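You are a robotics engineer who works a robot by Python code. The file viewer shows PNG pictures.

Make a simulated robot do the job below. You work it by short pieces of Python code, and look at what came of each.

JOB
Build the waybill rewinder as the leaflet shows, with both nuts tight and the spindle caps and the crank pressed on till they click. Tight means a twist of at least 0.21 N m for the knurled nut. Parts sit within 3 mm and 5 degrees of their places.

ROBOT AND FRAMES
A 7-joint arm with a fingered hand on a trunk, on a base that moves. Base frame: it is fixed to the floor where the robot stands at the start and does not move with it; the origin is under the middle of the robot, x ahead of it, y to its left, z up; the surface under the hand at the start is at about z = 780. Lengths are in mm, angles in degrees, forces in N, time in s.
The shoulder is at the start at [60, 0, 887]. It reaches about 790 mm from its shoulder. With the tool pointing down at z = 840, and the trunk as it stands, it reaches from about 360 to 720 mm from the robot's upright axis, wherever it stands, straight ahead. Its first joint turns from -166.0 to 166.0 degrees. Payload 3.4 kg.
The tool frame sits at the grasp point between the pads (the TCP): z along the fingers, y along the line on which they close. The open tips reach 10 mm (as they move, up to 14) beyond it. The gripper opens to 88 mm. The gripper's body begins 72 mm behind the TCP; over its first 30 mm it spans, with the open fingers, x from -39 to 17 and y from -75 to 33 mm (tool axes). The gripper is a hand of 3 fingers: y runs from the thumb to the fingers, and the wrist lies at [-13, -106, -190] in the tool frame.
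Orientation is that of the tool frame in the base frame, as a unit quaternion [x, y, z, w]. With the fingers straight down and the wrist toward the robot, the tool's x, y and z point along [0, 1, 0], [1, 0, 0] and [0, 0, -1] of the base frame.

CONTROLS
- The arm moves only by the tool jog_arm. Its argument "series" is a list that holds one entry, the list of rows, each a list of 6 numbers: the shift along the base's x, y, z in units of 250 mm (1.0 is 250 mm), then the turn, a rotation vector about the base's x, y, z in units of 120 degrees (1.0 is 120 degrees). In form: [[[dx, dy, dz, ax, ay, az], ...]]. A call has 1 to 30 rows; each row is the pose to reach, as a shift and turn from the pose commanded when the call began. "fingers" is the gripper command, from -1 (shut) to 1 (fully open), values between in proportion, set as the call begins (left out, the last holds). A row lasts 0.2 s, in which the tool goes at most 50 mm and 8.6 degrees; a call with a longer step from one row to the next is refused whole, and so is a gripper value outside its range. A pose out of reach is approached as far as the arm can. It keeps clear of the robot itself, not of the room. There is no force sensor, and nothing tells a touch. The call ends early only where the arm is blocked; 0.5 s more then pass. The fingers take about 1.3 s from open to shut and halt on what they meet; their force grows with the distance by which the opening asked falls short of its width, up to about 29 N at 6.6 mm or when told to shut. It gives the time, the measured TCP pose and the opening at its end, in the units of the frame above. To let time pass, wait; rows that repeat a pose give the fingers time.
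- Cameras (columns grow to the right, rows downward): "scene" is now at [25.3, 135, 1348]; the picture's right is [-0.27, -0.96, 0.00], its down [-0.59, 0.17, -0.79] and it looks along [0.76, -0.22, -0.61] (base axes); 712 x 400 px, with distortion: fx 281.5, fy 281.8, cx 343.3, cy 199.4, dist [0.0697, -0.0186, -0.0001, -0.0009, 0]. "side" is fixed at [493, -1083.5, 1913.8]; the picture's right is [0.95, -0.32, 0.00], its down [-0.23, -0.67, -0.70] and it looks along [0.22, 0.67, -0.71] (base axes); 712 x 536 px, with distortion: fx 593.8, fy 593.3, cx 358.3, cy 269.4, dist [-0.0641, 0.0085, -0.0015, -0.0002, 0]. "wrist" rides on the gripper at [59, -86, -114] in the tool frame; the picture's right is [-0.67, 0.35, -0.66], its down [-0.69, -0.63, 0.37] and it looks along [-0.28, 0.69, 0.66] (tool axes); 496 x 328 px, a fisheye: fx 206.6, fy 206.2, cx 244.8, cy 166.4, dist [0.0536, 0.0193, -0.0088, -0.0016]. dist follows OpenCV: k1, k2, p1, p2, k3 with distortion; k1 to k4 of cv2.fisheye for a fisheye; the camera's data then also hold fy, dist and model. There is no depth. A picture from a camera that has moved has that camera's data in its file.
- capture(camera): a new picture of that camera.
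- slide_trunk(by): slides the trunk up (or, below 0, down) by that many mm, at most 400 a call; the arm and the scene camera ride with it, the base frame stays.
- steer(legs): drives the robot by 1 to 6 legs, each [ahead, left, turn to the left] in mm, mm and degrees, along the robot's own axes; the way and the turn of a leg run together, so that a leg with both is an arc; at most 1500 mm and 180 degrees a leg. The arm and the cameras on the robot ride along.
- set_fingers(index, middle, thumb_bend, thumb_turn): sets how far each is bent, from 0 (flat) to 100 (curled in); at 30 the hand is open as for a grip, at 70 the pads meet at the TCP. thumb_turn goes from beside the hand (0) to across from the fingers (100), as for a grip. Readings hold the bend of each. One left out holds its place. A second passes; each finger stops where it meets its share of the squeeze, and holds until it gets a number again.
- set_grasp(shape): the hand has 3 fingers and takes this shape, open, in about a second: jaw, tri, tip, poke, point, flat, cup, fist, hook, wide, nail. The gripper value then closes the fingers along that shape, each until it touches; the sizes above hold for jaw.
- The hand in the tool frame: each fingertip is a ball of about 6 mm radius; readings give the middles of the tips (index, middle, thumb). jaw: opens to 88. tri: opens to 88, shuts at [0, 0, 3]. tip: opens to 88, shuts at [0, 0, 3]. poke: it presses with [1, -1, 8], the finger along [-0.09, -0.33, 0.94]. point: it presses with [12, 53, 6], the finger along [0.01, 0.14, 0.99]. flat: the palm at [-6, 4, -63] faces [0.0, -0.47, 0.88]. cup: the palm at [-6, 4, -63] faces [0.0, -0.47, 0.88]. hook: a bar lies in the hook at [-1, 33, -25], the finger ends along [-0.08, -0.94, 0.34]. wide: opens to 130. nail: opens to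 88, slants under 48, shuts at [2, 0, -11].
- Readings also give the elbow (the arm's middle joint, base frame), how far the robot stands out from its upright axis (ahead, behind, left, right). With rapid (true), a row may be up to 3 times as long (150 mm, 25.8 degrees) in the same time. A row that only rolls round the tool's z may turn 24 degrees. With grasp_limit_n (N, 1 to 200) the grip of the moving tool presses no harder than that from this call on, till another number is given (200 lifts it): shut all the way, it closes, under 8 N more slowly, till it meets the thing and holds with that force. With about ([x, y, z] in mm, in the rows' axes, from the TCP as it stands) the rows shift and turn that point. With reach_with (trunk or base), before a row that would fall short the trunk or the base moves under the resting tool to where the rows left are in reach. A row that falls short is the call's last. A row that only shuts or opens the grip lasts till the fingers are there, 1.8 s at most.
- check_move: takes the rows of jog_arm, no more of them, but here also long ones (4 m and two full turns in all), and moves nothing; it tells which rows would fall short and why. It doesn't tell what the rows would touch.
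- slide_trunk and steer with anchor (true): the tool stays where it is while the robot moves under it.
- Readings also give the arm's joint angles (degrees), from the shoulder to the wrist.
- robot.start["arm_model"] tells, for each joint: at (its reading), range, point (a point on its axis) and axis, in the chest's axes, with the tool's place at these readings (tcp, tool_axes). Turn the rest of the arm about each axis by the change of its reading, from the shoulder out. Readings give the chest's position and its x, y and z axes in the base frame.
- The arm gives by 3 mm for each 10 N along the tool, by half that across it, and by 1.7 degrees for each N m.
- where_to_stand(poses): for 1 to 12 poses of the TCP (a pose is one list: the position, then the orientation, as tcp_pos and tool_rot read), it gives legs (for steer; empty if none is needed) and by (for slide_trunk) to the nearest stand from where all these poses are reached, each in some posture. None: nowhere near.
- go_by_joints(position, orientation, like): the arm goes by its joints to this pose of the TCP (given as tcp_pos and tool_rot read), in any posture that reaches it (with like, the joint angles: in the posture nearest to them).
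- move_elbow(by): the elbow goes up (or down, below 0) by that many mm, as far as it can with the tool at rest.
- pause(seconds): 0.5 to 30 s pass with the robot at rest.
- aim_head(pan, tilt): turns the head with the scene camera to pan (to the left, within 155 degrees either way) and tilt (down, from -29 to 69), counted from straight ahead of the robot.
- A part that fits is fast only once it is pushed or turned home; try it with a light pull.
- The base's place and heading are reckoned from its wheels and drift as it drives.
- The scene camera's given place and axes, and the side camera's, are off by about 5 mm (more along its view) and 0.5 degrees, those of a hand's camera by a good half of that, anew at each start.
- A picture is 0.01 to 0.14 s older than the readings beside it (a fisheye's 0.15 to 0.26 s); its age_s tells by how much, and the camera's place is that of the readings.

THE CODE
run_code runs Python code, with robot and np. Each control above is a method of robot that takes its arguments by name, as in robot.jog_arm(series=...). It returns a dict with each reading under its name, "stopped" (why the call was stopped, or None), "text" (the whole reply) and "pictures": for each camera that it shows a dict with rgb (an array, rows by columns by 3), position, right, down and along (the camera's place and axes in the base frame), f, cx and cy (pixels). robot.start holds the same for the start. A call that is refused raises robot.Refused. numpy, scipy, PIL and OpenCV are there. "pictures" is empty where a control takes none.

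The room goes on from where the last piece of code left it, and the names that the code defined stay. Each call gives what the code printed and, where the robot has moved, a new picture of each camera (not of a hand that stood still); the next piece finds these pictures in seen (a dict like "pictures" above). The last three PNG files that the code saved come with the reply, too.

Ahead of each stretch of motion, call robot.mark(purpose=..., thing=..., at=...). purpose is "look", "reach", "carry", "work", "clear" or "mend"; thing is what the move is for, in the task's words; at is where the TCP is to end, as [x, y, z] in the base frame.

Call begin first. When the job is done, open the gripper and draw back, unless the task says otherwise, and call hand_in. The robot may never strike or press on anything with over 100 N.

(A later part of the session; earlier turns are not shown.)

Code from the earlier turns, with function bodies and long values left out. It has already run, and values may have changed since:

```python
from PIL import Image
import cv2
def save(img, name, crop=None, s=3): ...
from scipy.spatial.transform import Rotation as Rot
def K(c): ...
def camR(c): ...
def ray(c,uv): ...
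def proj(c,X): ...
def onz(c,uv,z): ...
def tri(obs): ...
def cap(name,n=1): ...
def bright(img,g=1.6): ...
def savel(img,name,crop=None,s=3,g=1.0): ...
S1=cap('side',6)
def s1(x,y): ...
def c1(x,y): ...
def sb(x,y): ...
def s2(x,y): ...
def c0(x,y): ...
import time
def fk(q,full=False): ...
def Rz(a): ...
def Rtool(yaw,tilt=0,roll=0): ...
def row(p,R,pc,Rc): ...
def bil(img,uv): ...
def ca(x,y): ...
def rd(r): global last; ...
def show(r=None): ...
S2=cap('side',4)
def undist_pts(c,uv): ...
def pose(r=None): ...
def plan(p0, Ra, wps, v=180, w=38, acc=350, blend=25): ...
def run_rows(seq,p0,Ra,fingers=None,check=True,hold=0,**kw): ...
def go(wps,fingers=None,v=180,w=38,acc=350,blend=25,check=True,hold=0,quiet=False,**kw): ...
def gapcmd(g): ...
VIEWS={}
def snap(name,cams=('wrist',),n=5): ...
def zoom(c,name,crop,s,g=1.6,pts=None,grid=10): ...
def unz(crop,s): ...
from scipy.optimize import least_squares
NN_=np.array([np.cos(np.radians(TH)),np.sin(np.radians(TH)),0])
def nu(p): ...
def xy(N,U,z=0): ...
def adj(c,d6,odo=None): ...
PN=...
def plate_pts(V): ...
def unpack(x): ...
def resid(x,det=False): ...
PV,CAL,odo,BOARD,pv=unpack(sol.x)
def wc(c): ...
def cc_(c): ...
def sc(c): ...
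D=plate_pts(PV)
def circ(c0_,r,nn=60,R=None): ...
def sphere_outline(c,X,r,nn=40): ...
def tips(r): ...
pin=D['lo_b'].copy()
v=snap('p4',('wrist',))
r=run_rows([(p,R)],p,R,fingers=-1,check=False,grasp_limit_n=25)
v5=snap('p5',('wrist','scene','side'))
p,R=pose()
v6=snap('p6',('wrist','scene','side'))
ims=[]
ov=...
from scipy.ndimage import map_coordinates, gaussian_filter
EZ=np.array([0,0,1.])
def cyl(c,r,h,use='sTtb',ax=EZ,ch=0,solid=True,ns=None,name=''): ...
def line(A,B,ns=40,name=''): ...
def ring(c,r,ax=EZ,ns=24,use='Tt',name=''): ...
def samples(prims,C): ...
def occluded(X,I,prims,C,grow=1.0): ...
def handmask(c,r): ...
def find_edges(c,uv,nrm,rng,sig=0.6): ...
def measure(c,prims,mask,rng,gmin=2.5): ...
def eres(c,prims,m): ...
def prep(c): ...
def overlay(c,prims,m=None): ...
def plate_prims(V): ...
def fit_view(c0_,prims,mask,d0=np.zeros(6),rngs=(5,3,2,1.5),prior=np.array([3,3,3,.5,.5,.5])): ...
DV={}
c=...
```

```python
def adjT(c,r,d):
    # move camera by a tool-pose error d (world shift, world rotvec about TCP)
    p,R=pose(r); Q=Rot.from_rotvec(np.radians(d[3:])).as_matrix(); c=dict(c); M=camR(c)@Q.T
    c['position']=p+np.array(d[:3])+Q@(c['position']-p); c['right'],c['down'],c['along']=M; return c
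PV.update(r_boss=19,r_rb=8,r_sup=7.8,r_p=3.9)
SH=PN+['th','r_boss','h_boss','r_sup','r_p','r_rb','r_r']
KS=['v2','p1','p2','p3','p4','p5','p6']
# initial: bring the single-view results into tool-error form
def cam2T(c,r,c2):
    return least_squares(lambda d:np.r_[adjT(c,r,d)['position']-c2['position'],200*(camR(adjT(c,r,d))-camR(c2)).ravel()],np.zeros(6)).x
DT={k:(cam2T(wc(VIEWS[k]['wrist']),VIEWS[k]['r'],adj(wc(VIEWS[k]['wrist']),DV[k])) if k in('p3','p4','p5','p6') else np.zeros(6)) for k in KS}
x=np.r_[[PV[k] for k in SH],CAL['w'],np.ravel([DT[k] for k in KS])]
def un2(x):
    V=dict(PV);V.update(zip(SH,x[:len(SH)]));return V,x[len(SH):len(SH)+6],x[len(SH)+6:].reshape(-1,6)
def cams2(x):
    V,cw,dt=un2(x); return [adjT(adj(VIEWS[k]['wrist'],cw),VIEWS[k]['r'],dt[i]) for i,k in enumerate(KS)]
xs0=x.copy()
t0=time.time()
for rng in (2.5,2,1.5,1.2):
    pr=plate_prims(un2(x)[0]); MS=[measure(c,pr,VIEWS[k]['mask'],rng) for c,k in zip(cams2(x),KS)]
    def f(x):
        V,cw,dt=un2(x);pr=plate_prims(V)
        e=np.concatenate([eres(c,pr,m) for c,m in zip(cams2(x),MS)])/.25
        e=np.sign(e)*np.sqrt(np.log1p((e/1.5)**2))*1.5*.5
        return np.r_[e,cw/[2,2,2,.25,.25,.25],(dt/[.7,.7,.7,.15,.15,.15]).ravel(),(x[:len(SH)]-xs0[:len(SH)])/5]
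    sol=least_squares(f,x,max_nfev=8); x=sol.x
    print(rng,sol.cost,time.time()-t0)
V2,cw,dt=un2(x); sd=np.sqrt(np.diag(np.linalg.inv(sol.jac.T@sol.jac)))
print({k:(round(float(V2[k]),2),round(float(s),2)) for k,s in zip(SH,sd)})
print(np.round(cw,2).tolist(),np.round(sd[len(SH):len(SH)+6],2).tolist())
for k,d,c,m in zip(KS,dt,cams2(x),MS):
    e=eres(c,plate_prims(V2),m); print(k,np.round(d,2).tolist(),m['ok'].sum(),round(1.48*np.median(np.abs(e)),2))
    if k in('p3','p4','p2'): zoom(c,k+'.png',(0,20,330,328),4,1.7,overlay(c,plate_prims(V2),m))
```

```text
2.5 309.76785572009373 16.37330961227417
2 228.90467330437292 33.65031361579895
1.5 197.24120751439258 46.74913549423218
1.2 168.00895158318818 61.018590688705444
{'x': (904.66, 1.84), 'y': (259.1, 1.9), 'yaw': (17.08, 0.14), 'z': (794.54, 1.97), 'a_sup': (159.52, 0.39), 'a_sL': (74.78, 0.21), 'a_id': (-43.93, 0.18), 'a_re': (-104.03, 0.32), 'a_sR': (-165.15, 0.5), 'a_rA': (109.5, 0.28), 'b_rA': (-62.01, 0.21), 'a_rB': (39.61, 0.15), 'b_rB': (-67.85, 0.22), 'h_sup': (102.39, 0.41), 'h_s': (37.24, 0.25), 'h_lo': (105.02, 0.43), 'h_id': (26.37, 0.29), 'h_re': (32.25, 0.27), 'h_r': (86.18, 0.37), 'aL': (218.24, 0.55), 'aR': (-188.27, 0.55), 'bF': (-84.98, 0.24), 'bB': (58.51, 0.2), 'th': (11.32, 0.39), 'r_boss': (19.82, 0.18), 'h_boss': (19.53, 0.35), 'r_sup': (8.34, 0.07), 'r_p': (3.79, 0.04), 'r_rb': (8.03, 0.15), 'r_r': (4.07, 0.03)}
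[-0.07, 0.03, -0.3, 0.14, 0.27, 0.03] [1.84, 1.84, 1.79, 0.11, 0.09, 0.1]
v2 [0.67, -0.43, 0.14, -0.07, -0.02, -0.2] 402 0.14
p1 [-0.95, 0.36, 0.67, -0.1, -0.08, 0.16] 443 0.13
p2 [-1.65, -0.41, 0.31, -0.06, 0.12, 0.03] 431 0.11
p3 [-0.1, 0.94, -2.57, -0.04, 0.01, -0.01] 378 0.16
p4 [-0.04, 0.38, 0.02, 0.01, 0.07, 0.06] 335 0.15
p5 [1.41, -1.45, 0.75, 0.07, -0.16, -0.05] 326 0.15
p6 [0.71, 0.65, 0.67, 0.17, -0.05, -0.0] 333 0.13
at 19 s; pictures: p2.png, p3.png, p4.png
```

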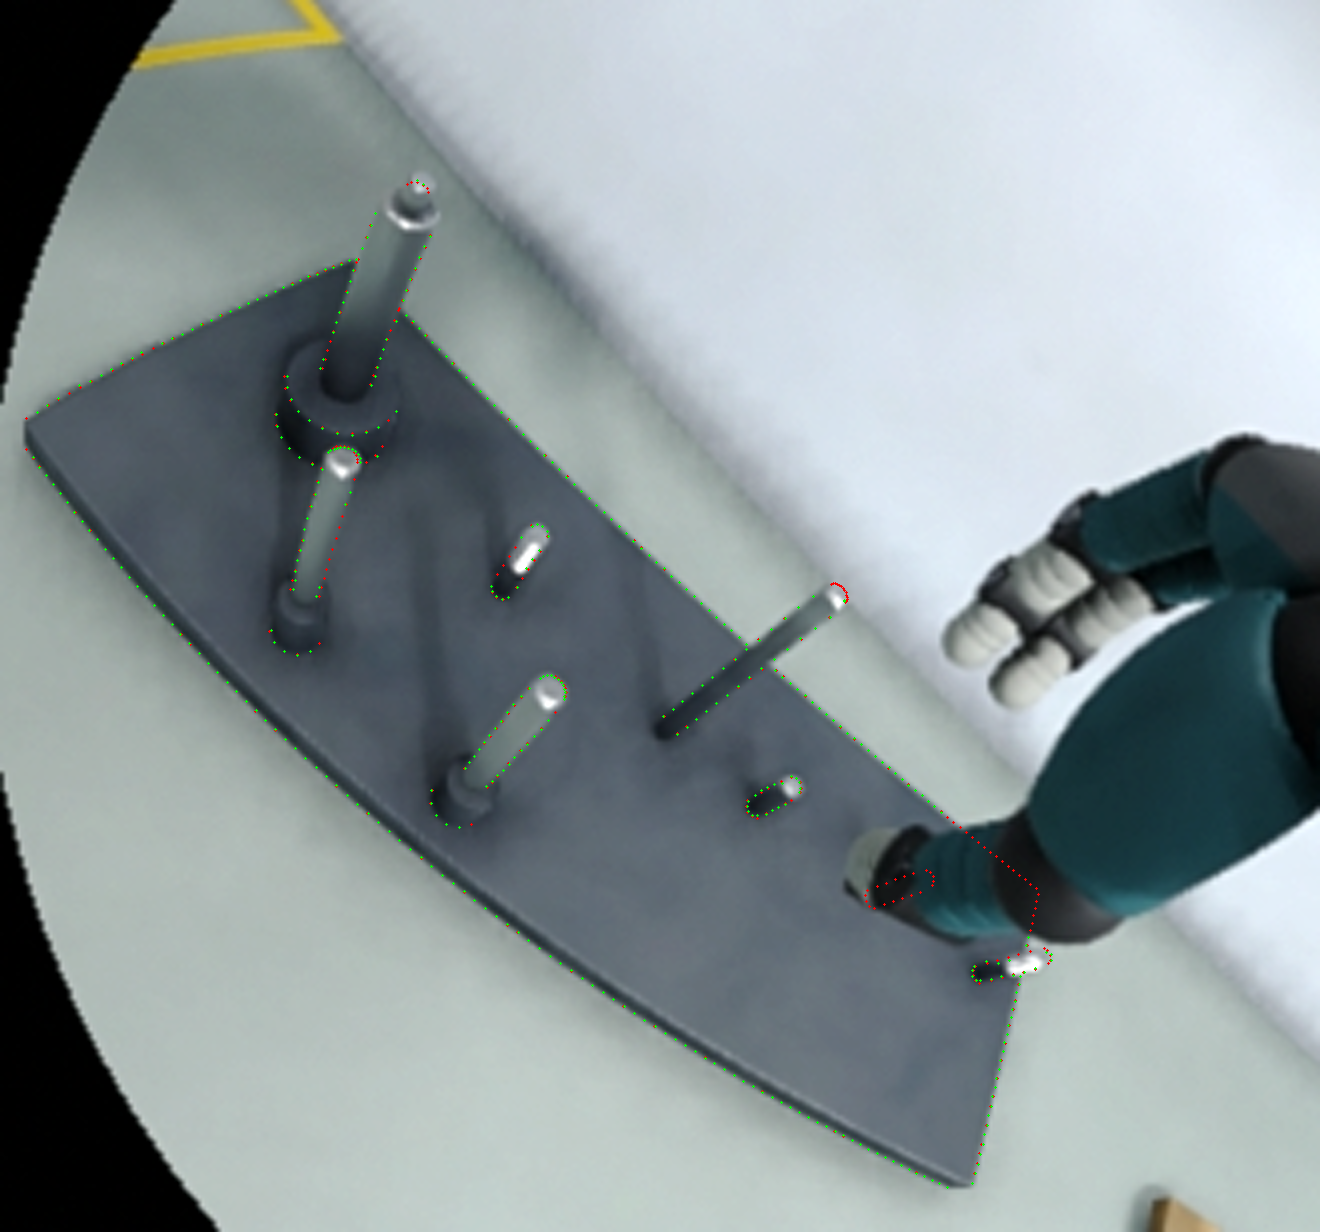

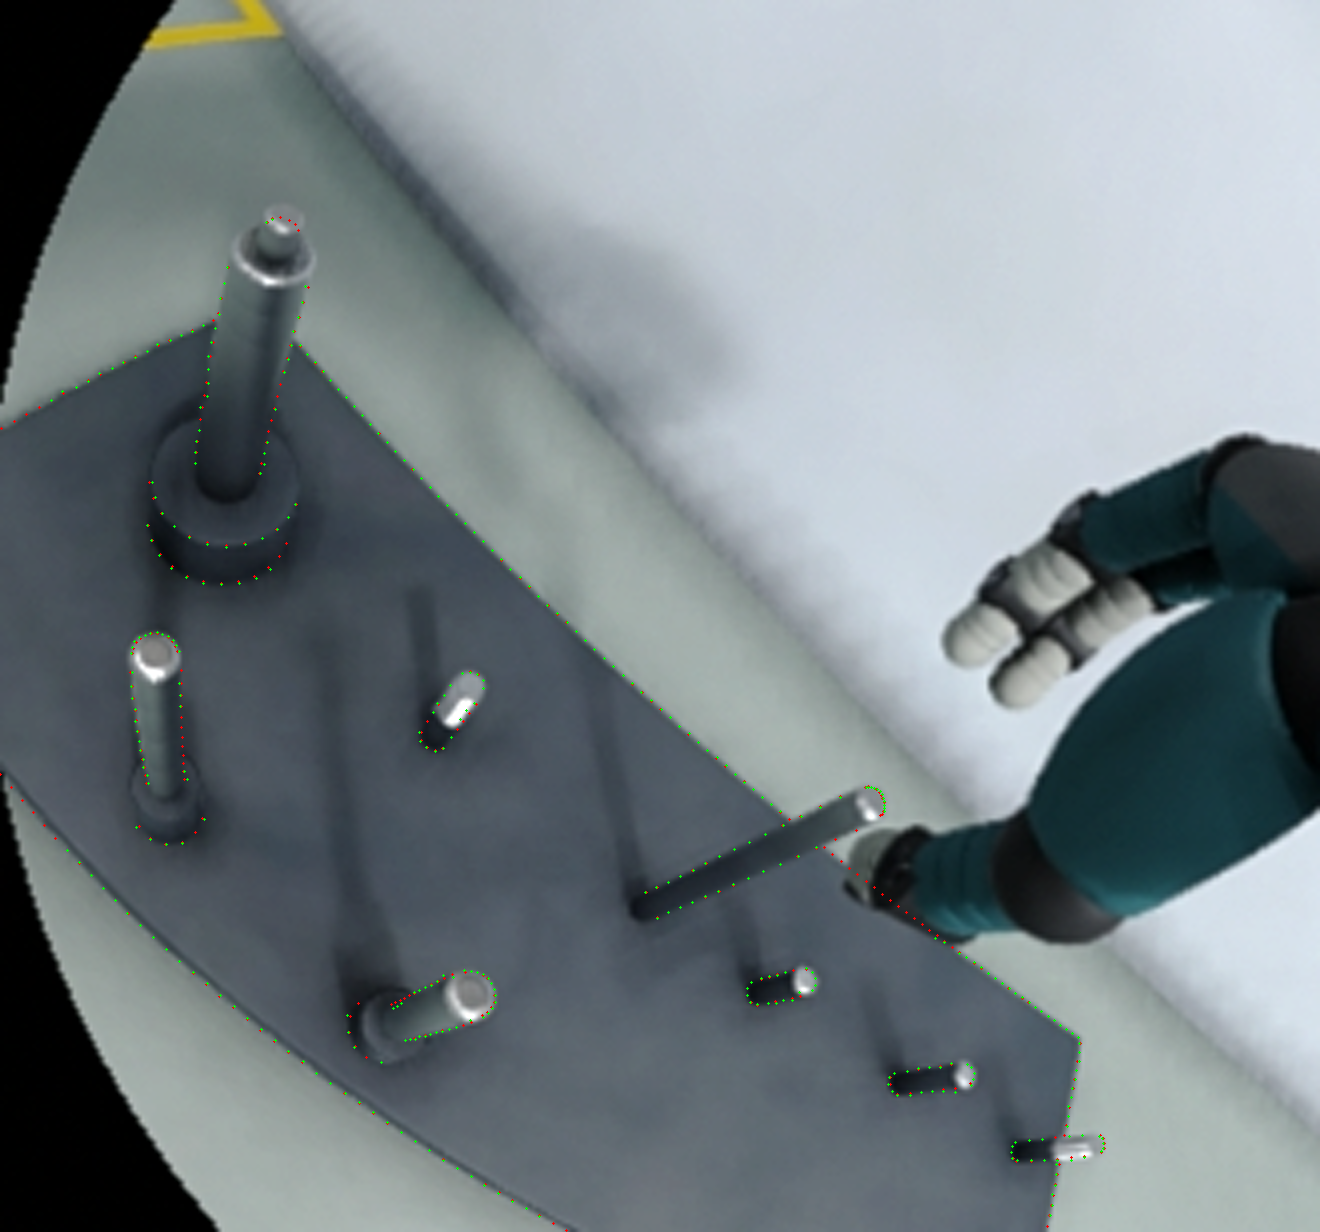

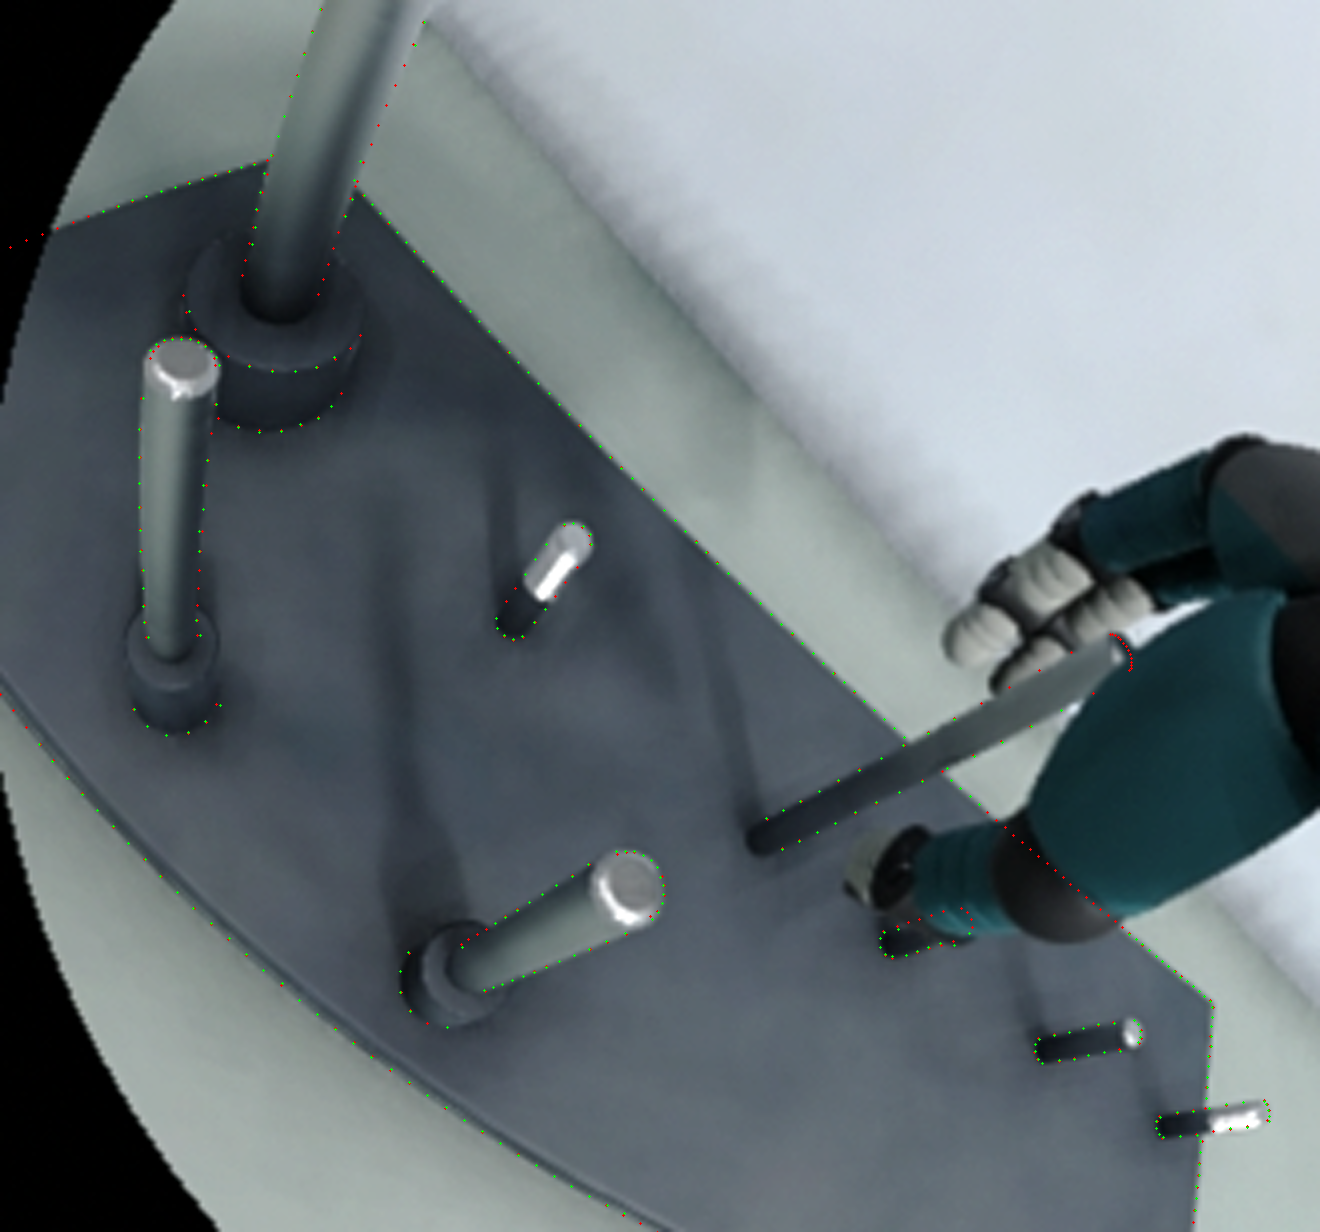

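```python
PV=V2; CAL['w']=cw.copy(); DT=dict(zip(KS,dt))
def fit_plate_fixed(c,V,keys=('x','y','yaw'),rngs=(2,1.5,1.2),mask=None,sel=None):
    c=prep(dict(c)); x=np.array([V[k] for k in keys])
    mk=lambda x:[p for p in plate_prims({**V,**dict(zip(keys,x))}) if sel is None or p['name'] in sel]
    for rng in rngs:
        m=measure(c,mk(x),mask,rng); x=least_squares(lambda x:eres(c,mk(x),m)/.2,x,loss='cauchy',f_scale=1.5).x
    return x,m,mk(x)
msk=np.zeros((536,712),np.uint8); msk[:195,:]=1
for nm,c in (('S1',S1),('S2',S2),('p1',VIEWS['p1']['side']),('p5',VIEWS['p5']['side']),('p6',VIEWS['p6']['side'])):
    x_,m,pr=fit_plate_fixed(sc(c),PV,mask=msk,sel=('back','right','front')); print(nm,np.round(x_,2).tolist(),m['ok'].sum())
zoom(VIEWS['p6']['side'],'a.png',(270,120,410,255),9,1.7)
zoom(VIEWS['p6']['wrist'],'b.png',(190,130,330,260),9,1.9)
```

```text
S1 [907.16, 256.35, 17.19] 148
S2 [907.16, 256.34, 17.2] 148
p1 [907.16, 256.31, 17.19] 148
p5 [907.12, 256.28, 17.2] 148
p6 [907.11, 256.36, 17.2] 148
at 19 s; pictures: a.png, b.png
```

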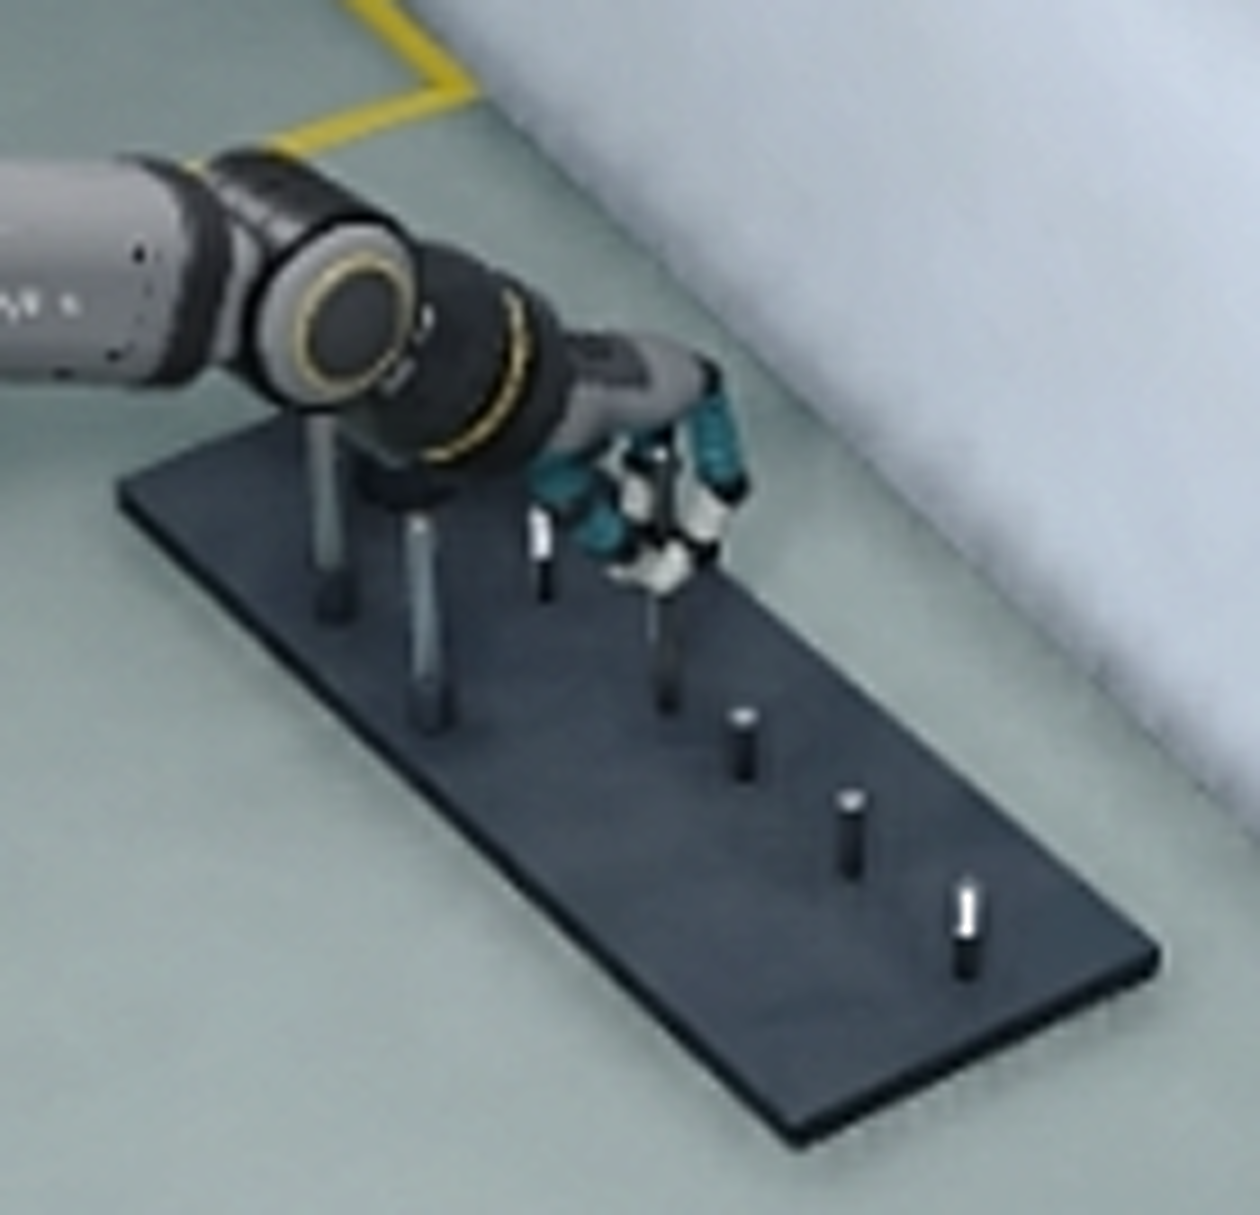

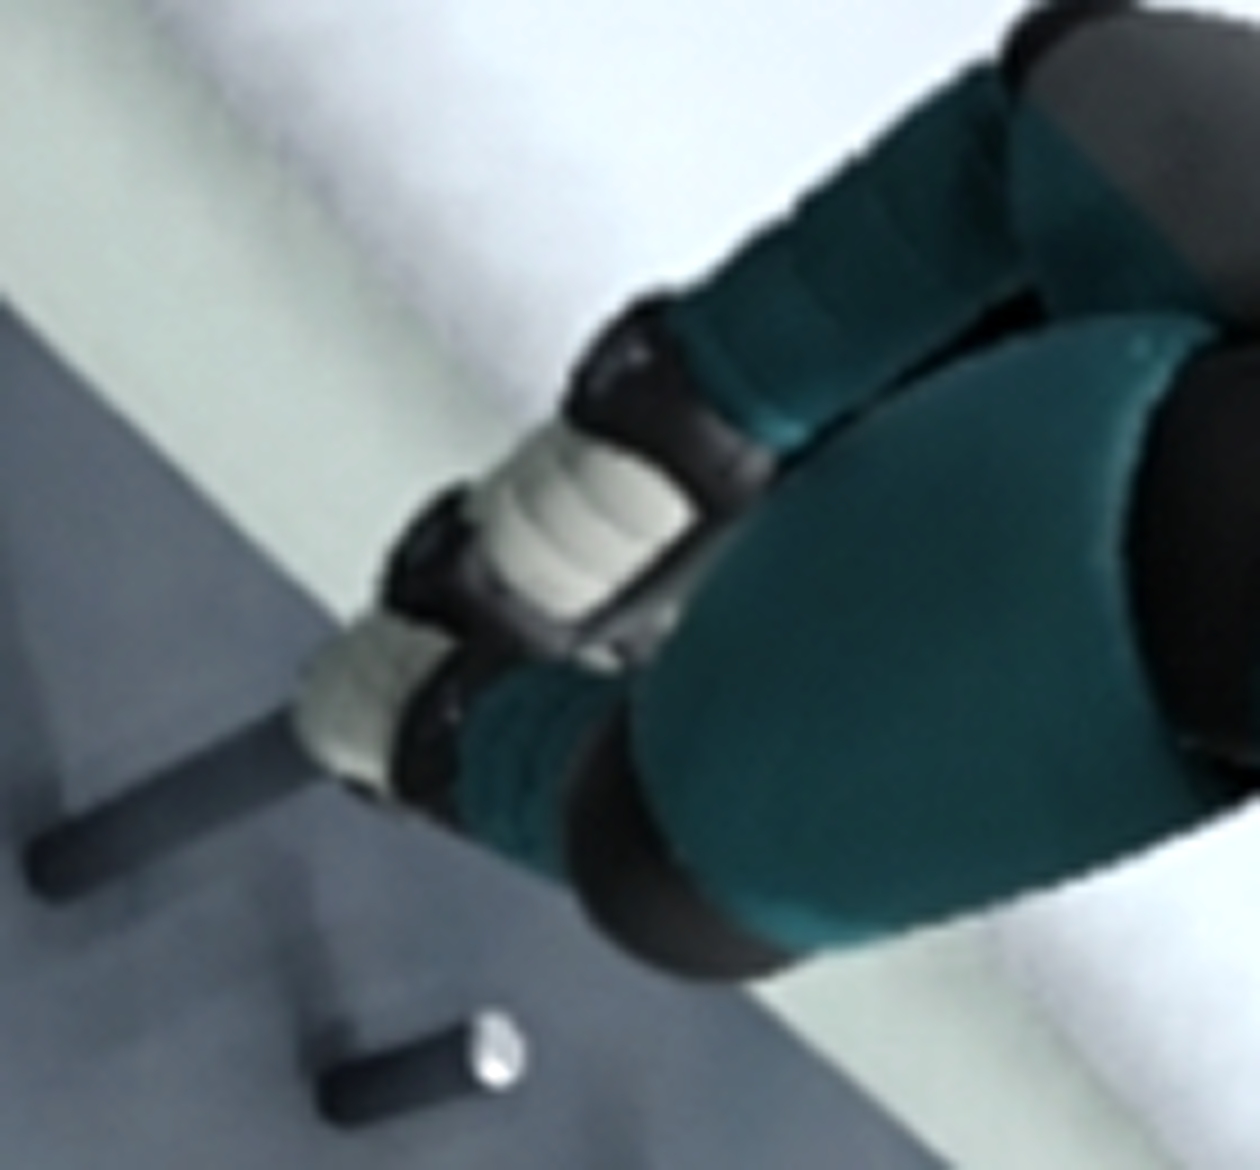

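```python
D=plate_pts(PV)
robot.mark(purpose='mend',thing='base plate',at=list(D['id_b']+[0,0,17]))
p,R=pose()
r=run_rows([(p,R),(p,R),(p+1.5*NN_,R),(p+3*NN_+[0,0,3],R)],p,R,fingers=gapcmd(45),check=False); show(); print(r['fingertips'])
```

```text
t 20.8 tcp [904.2, 258.8, 862.2] rot [0.588, 0.804, 0.07, 0.05] gap 45.4 bend [49.0, 49.0, 49.0, 100.0] 
  q [-8.6, 65.8, -1.3, 47.4, -2.4, 20.1, 4.8] base [203.0, 3.8, 11.7] chest [202.0, 3.2, 1045.7] stopped None
[[5.2, 29.1, 2.9], [-8.2, 28.7, 2.5], [-0.1, -28.9, 2.9]]
at 21 s; pictures: scene, wrist, side
```

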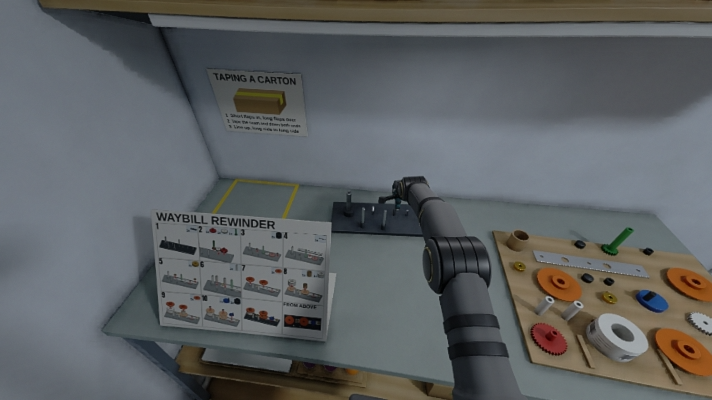

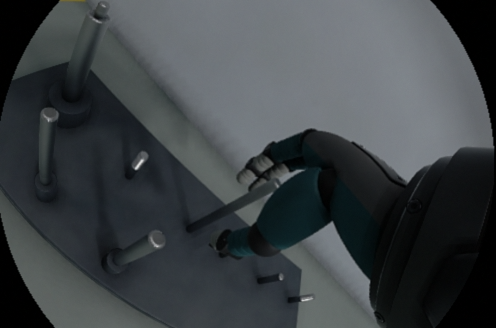

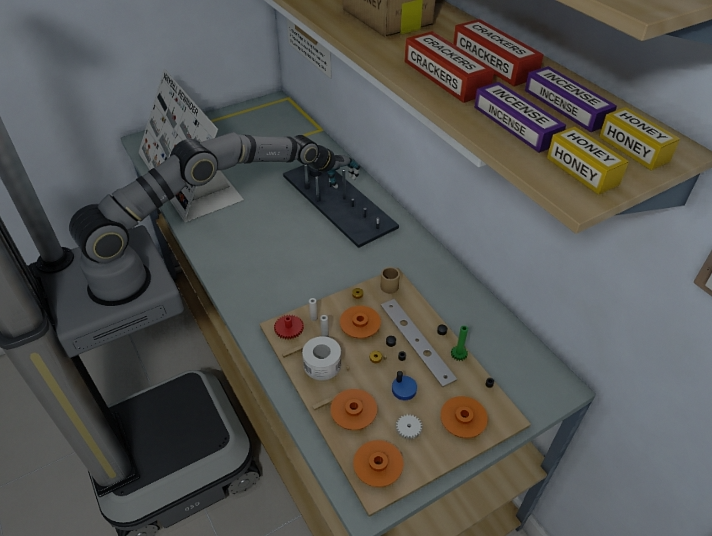

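```python
x_,m,pr=fit_plate_fixed(sc(cap('side',4)),PV,mask=msk,sel=('back','right','front')); print(np.round(x_,2).tolist())
p,R=pose()
robot.mark(purpose='reach',thing='base plate',at=list(D['id_b']+[0,0,17]))
go([(np.r_[D['id_b'][:2],p[2]],Rtool(15,11))],v=90)
r=rd(robot.set_grasp(shape='tip')); show(); print(r['fingertips'])
v=snap('p7',('wrist','side'))
zoom(v['wrist'],'a.png',(130,90,370,300),5,1.8)
```

```text
[907.72, 256.42, 17.21]
rows 4 tcp [917.5 217.3 862.7] err [-0.1  0.2  0.5] rerr [-0.02, 0.36, 0.02] gap 45.4 q [-4.4, 64.8, -0.2, 49.6, -1.9, 17.9, 2.8] chestz 1046.2
t 22.9 tcp [917.6, 217.1, 862.9] rot [0.606, 0.79, 0.073, 0.055] gap 84.1 bend [32.0, 91.0, 33.0, 97.0] 
  q [-4.4, 64.8, -0.2, 49.5, -1.9, 18.0, 2.8] base [203.0, 3.8, 11.7] chest [202.6, 3.7, 1046.2] stopped None
[[0.9, 47.2, 3.6], [-7.8, -3.5, -38.2], [0.3, -48.5, 3.1]]
at 23 s; pictures: scene, wrist, side, a.png
```

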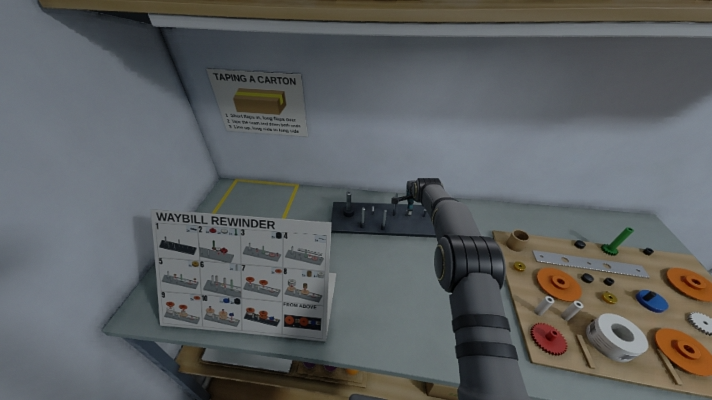

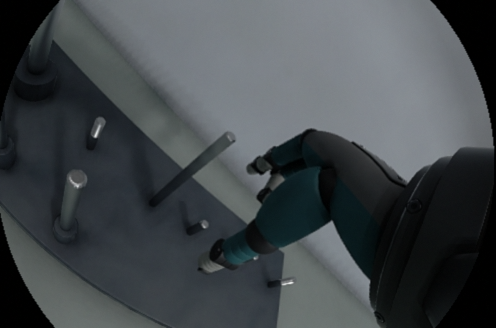

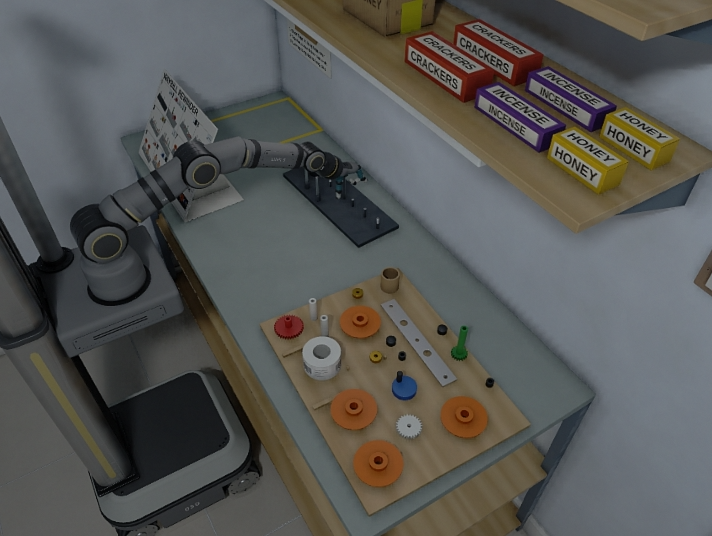

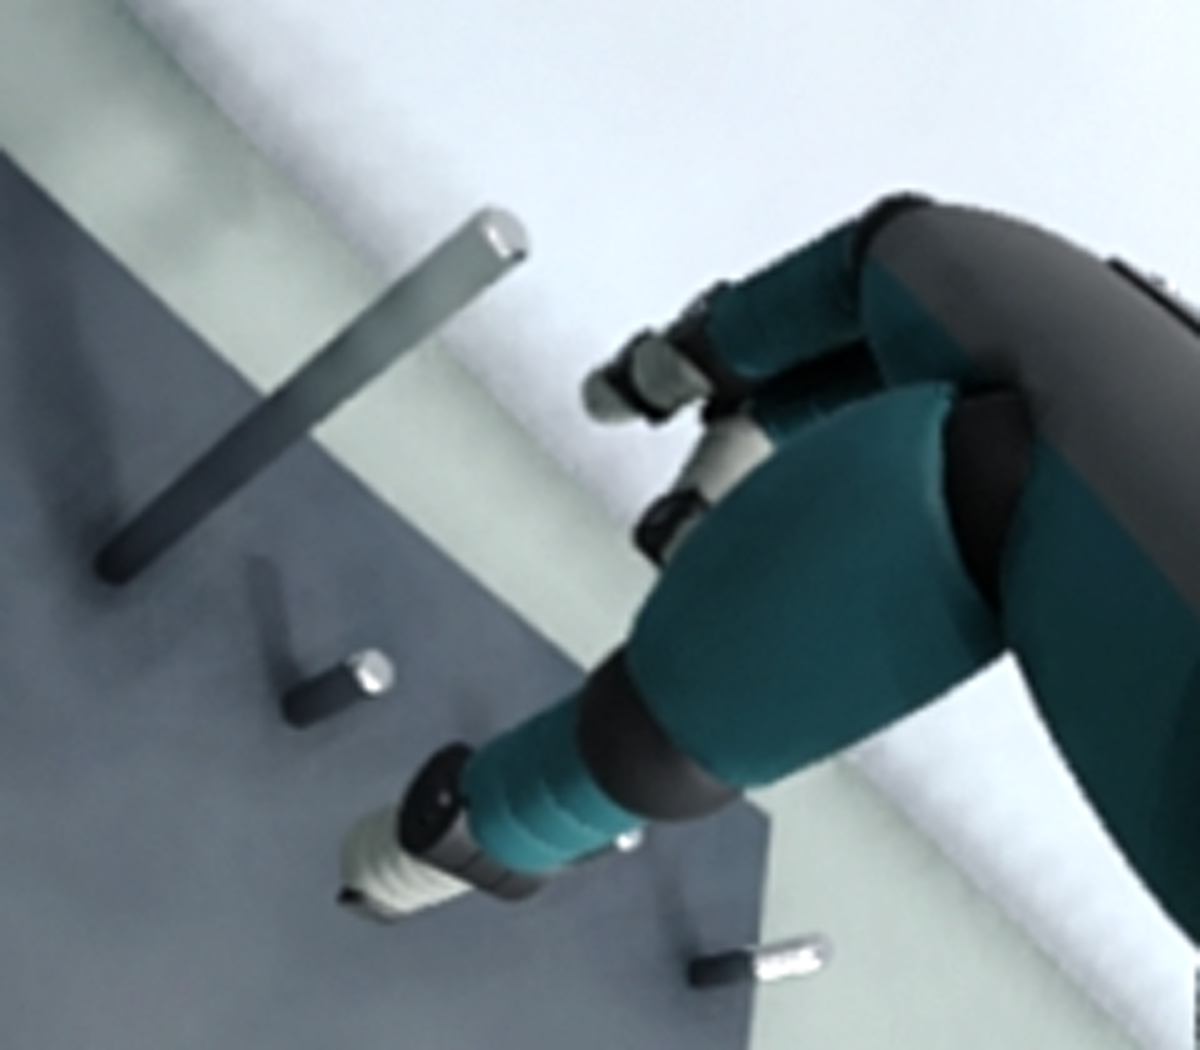

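```python
def truepose(r,d):
    p,R=pose(r); return p+d[:3],Rot.from_rotvec(np.radians(d[3:]))*R
def fitT(c,r,prims,mask,d0=np.zeros(6),rngs=(4,2.5,1.5,1.2),prior=np.array([3,3,1.5,.2,.2,.4]),dp=None):
    d=np.array(d0,float); dp=d.copy() if dp is None else dp
    for rng in rngs:
        m=measure(adjT(c,r,d),prims,mask,rng)
        def f(x):
            e=eres(adjT(c,r,x),prims,m)/.25; s=max(1.5,rng*1.0)
            return np.r_[np.sign(e)*np.sqrt(np.log1p((e/s)**2))*s*.5,(x-dp)/prior]
        so=least_squares(f,d,max_nfev=12); d=so.x
    m['sd']=np.sqrt(np.diag(np.linalg.inv(so.jac.T@so.jac))); m['rms']=1.48*np.median(np.abs(eres(adjT(c,r,d),prims,m)))
    return d,m
def locP(name,prims=None,d0=np.zeros(6),img=None,extra=None,**kw):
    v=VIEWS[name]; c=wc(prep(v['wrist'])); mask=handmask(c,v['r'])
    if extra is not None: mask=mask|extra
    prims=prims or plate_prims(PV)
    d,m=fitT(c,v['r'],prims,mask,d0,**kw); v['d']=d; v['cam']=adjT(c,v['r'],d); v['true']=truepose(v['r'],d)
    print(name,'d',np.round(d,2).tolist(),'sd',np.round(m['sd'],2).tolist(),'n',m['ok'].sum(),'rms',round(m['rms'],2),'true',np.round(v['true'][0],2).tolist())
    if img: zoom(v['cam'],img,(0,20,340,328),4,1.7,overlay(v['cam'],prims,m))
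    return v['true']
def gow(cur,wps,**kw):
    # move given the true pose 'cur' (model frame); waypoints in the model frame
    p0,Ra=cur; v=kw.pop('v',180);w=kw.pop('w',38);acc=kw.pop('acc',350);blend=kw.pop('blend',25)
    seq=plan(p0,Ra,wps,v,w,acc,blend); pb,_=pose()
    r=run_rows(seq,p0,Ra,**kw); print('rows',len(seq),'t',r['t'],'tcp',r['tcp_pos'],'moved-asked',np.array(r['tcp_pos'])-pb-(seq[-1][0]-p0),'gap',r['finger_gap'],'q',r['joint angles'])
    return r
def grip(f=-1,lim=None,rows=1):
    p,R=pose(); k={} if lim is None else dict(grasp_limit_n=lim)
    r=rd(robot.jog_arm(series=[[[0.]*6]*rows],fingers=float(f),**k)); print('t',r['t'],'gap',r['finger_gap'],'tips',r['fingertips'],'tcp',r['tcp_pos'],r['stopped']); return r
cur=locP('p7')
tg=D['id_b']+[0,0,17]-Rtool(15,11).apply([0.3,0,0])
gow(cur,[(tg,Rtool(15,11))],v=70,fingers=gapcmd(30))
snap('p8'); cur=locP('p8',img='a.png'); print(cur[0]-tg, last['fingertips'])
```

```text
p7 d [0.11, 0.85, -0.08, 0.14, -0.1, -0.09] sd [0.07, 0.06, 0.1, 0.03, 0.04, 0.04] n 287 rms 0.13 true [917.71, 217.95, 862.82]
rows 5 t 24.5 tcp [917.8, 217.7, 810.5] moved-asked [ 0.3  1.7 -1.1] gap 27.9 q [-4.2, 71.2, -0.3, 48.0, -1.9, 12.7, 2.8]
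p8 d [-0.1, 0.82, -0.28, 0.14, -0.07, 0.01] sd [0.04, 0.05, 0.07, 0.03, 0.04, 0.04] n 217 rms 0.17 true [917.7, 218.52, 810.22]
[ 0.1  1.7 -1.3] [[1.5, 14.3, 2.1], [-6.6, -2.8, -41.2], [0.5, -18.4, 2.1]]
at 25 s; pictures: scene, wrist, side, a.png
```

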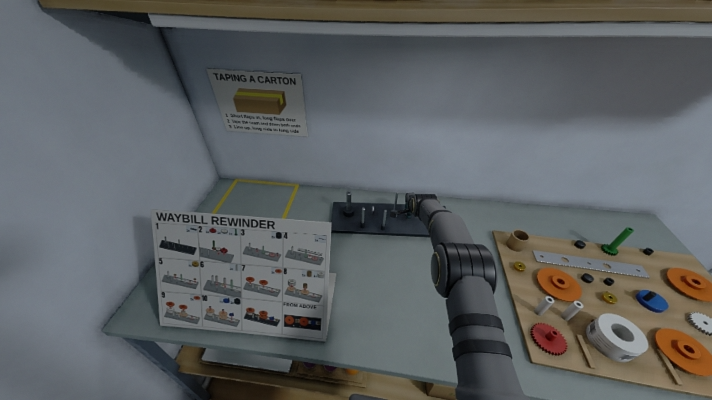

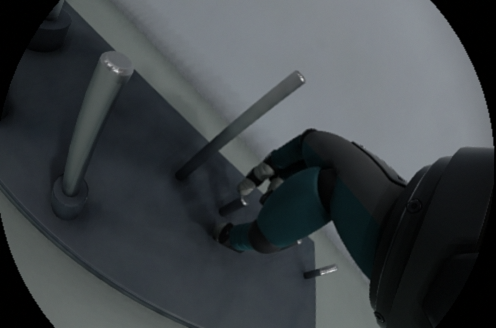

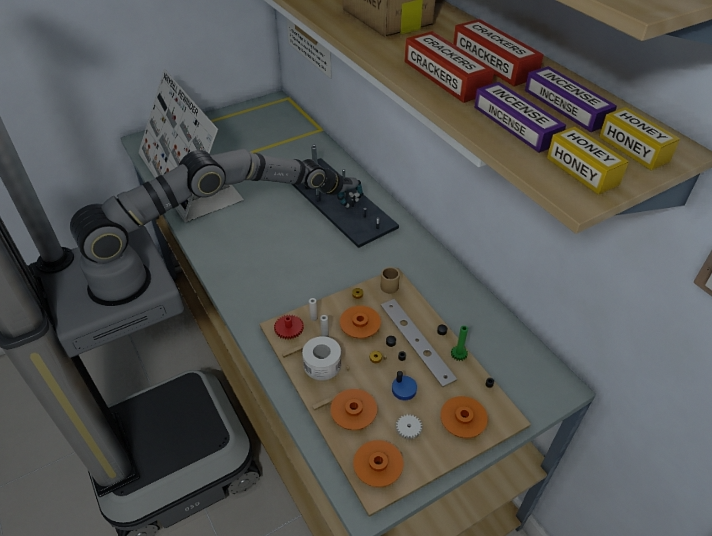

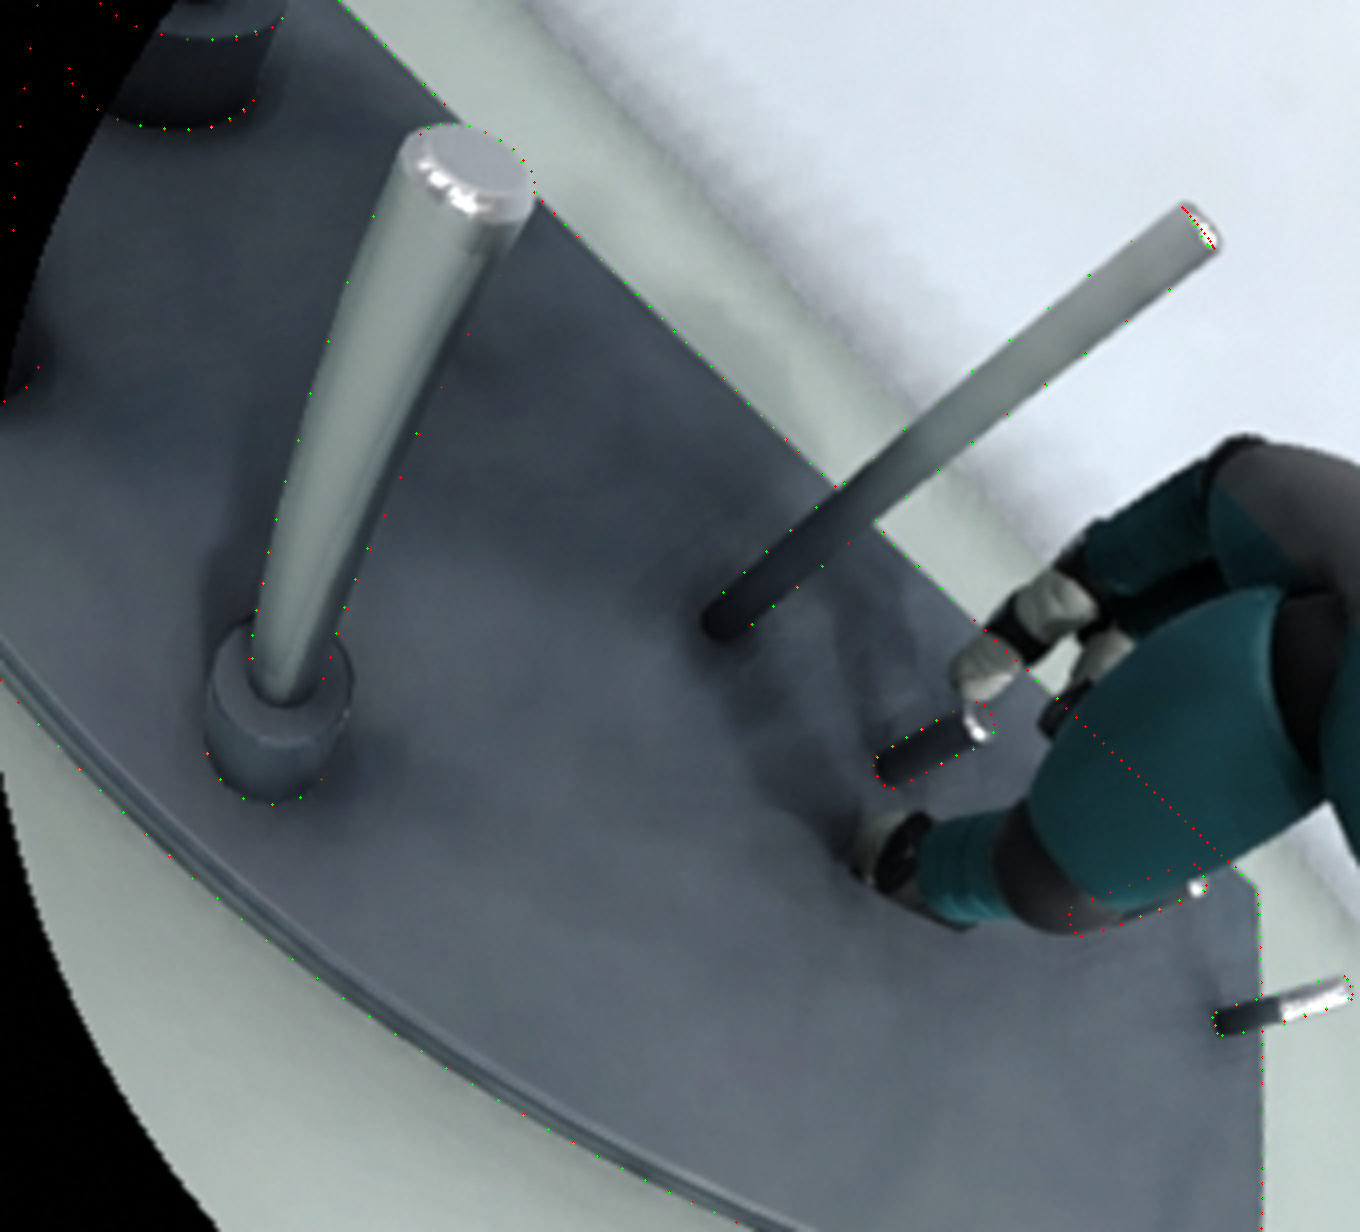

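```python
ims=[]
for k in('p3','p7','p8'):
    v=VIEWS[k]; c=wc(v['wrist']); ov=[(sphere_outline(c,X,5.2),(255,0,0)) for X in tips(v['r'])]
    ims.append(zoom(c,None,(185,150,285,285),6,1.9,ov))
Image.fromarray(np.hstack(ims)).save('b.png')
tg=D['id_b']+[0,0,16.5]-Rtool(15,11).apply([0.8,0,0])
gow(cur,[(tg,cur[1])],v=20)
snap('p9'); cur=locP('p9'); print(cur[0]-tg)
```

```text
rows 1 t 25.3 tcp [917.5, 214.4, 811.5] moved-asked [-0.4 -1.1  0.2] gap 30.7 q [-3.9, 70.9, 0.0, 48.3, -2.0, 12.6, 2.5]
p9 d [-0.68, 0.77, -0.41, 0.07, 0.04, -0.03] sd [0.05, 0.05, 0.07, 0.03, 0.04, 0.05] n 220 rms 0.15 true [916.82, 215.17, 811.09]
[-0.9 -1.2  0.1]
at 25 s; pictures: scene, wrist, side, b.png
```

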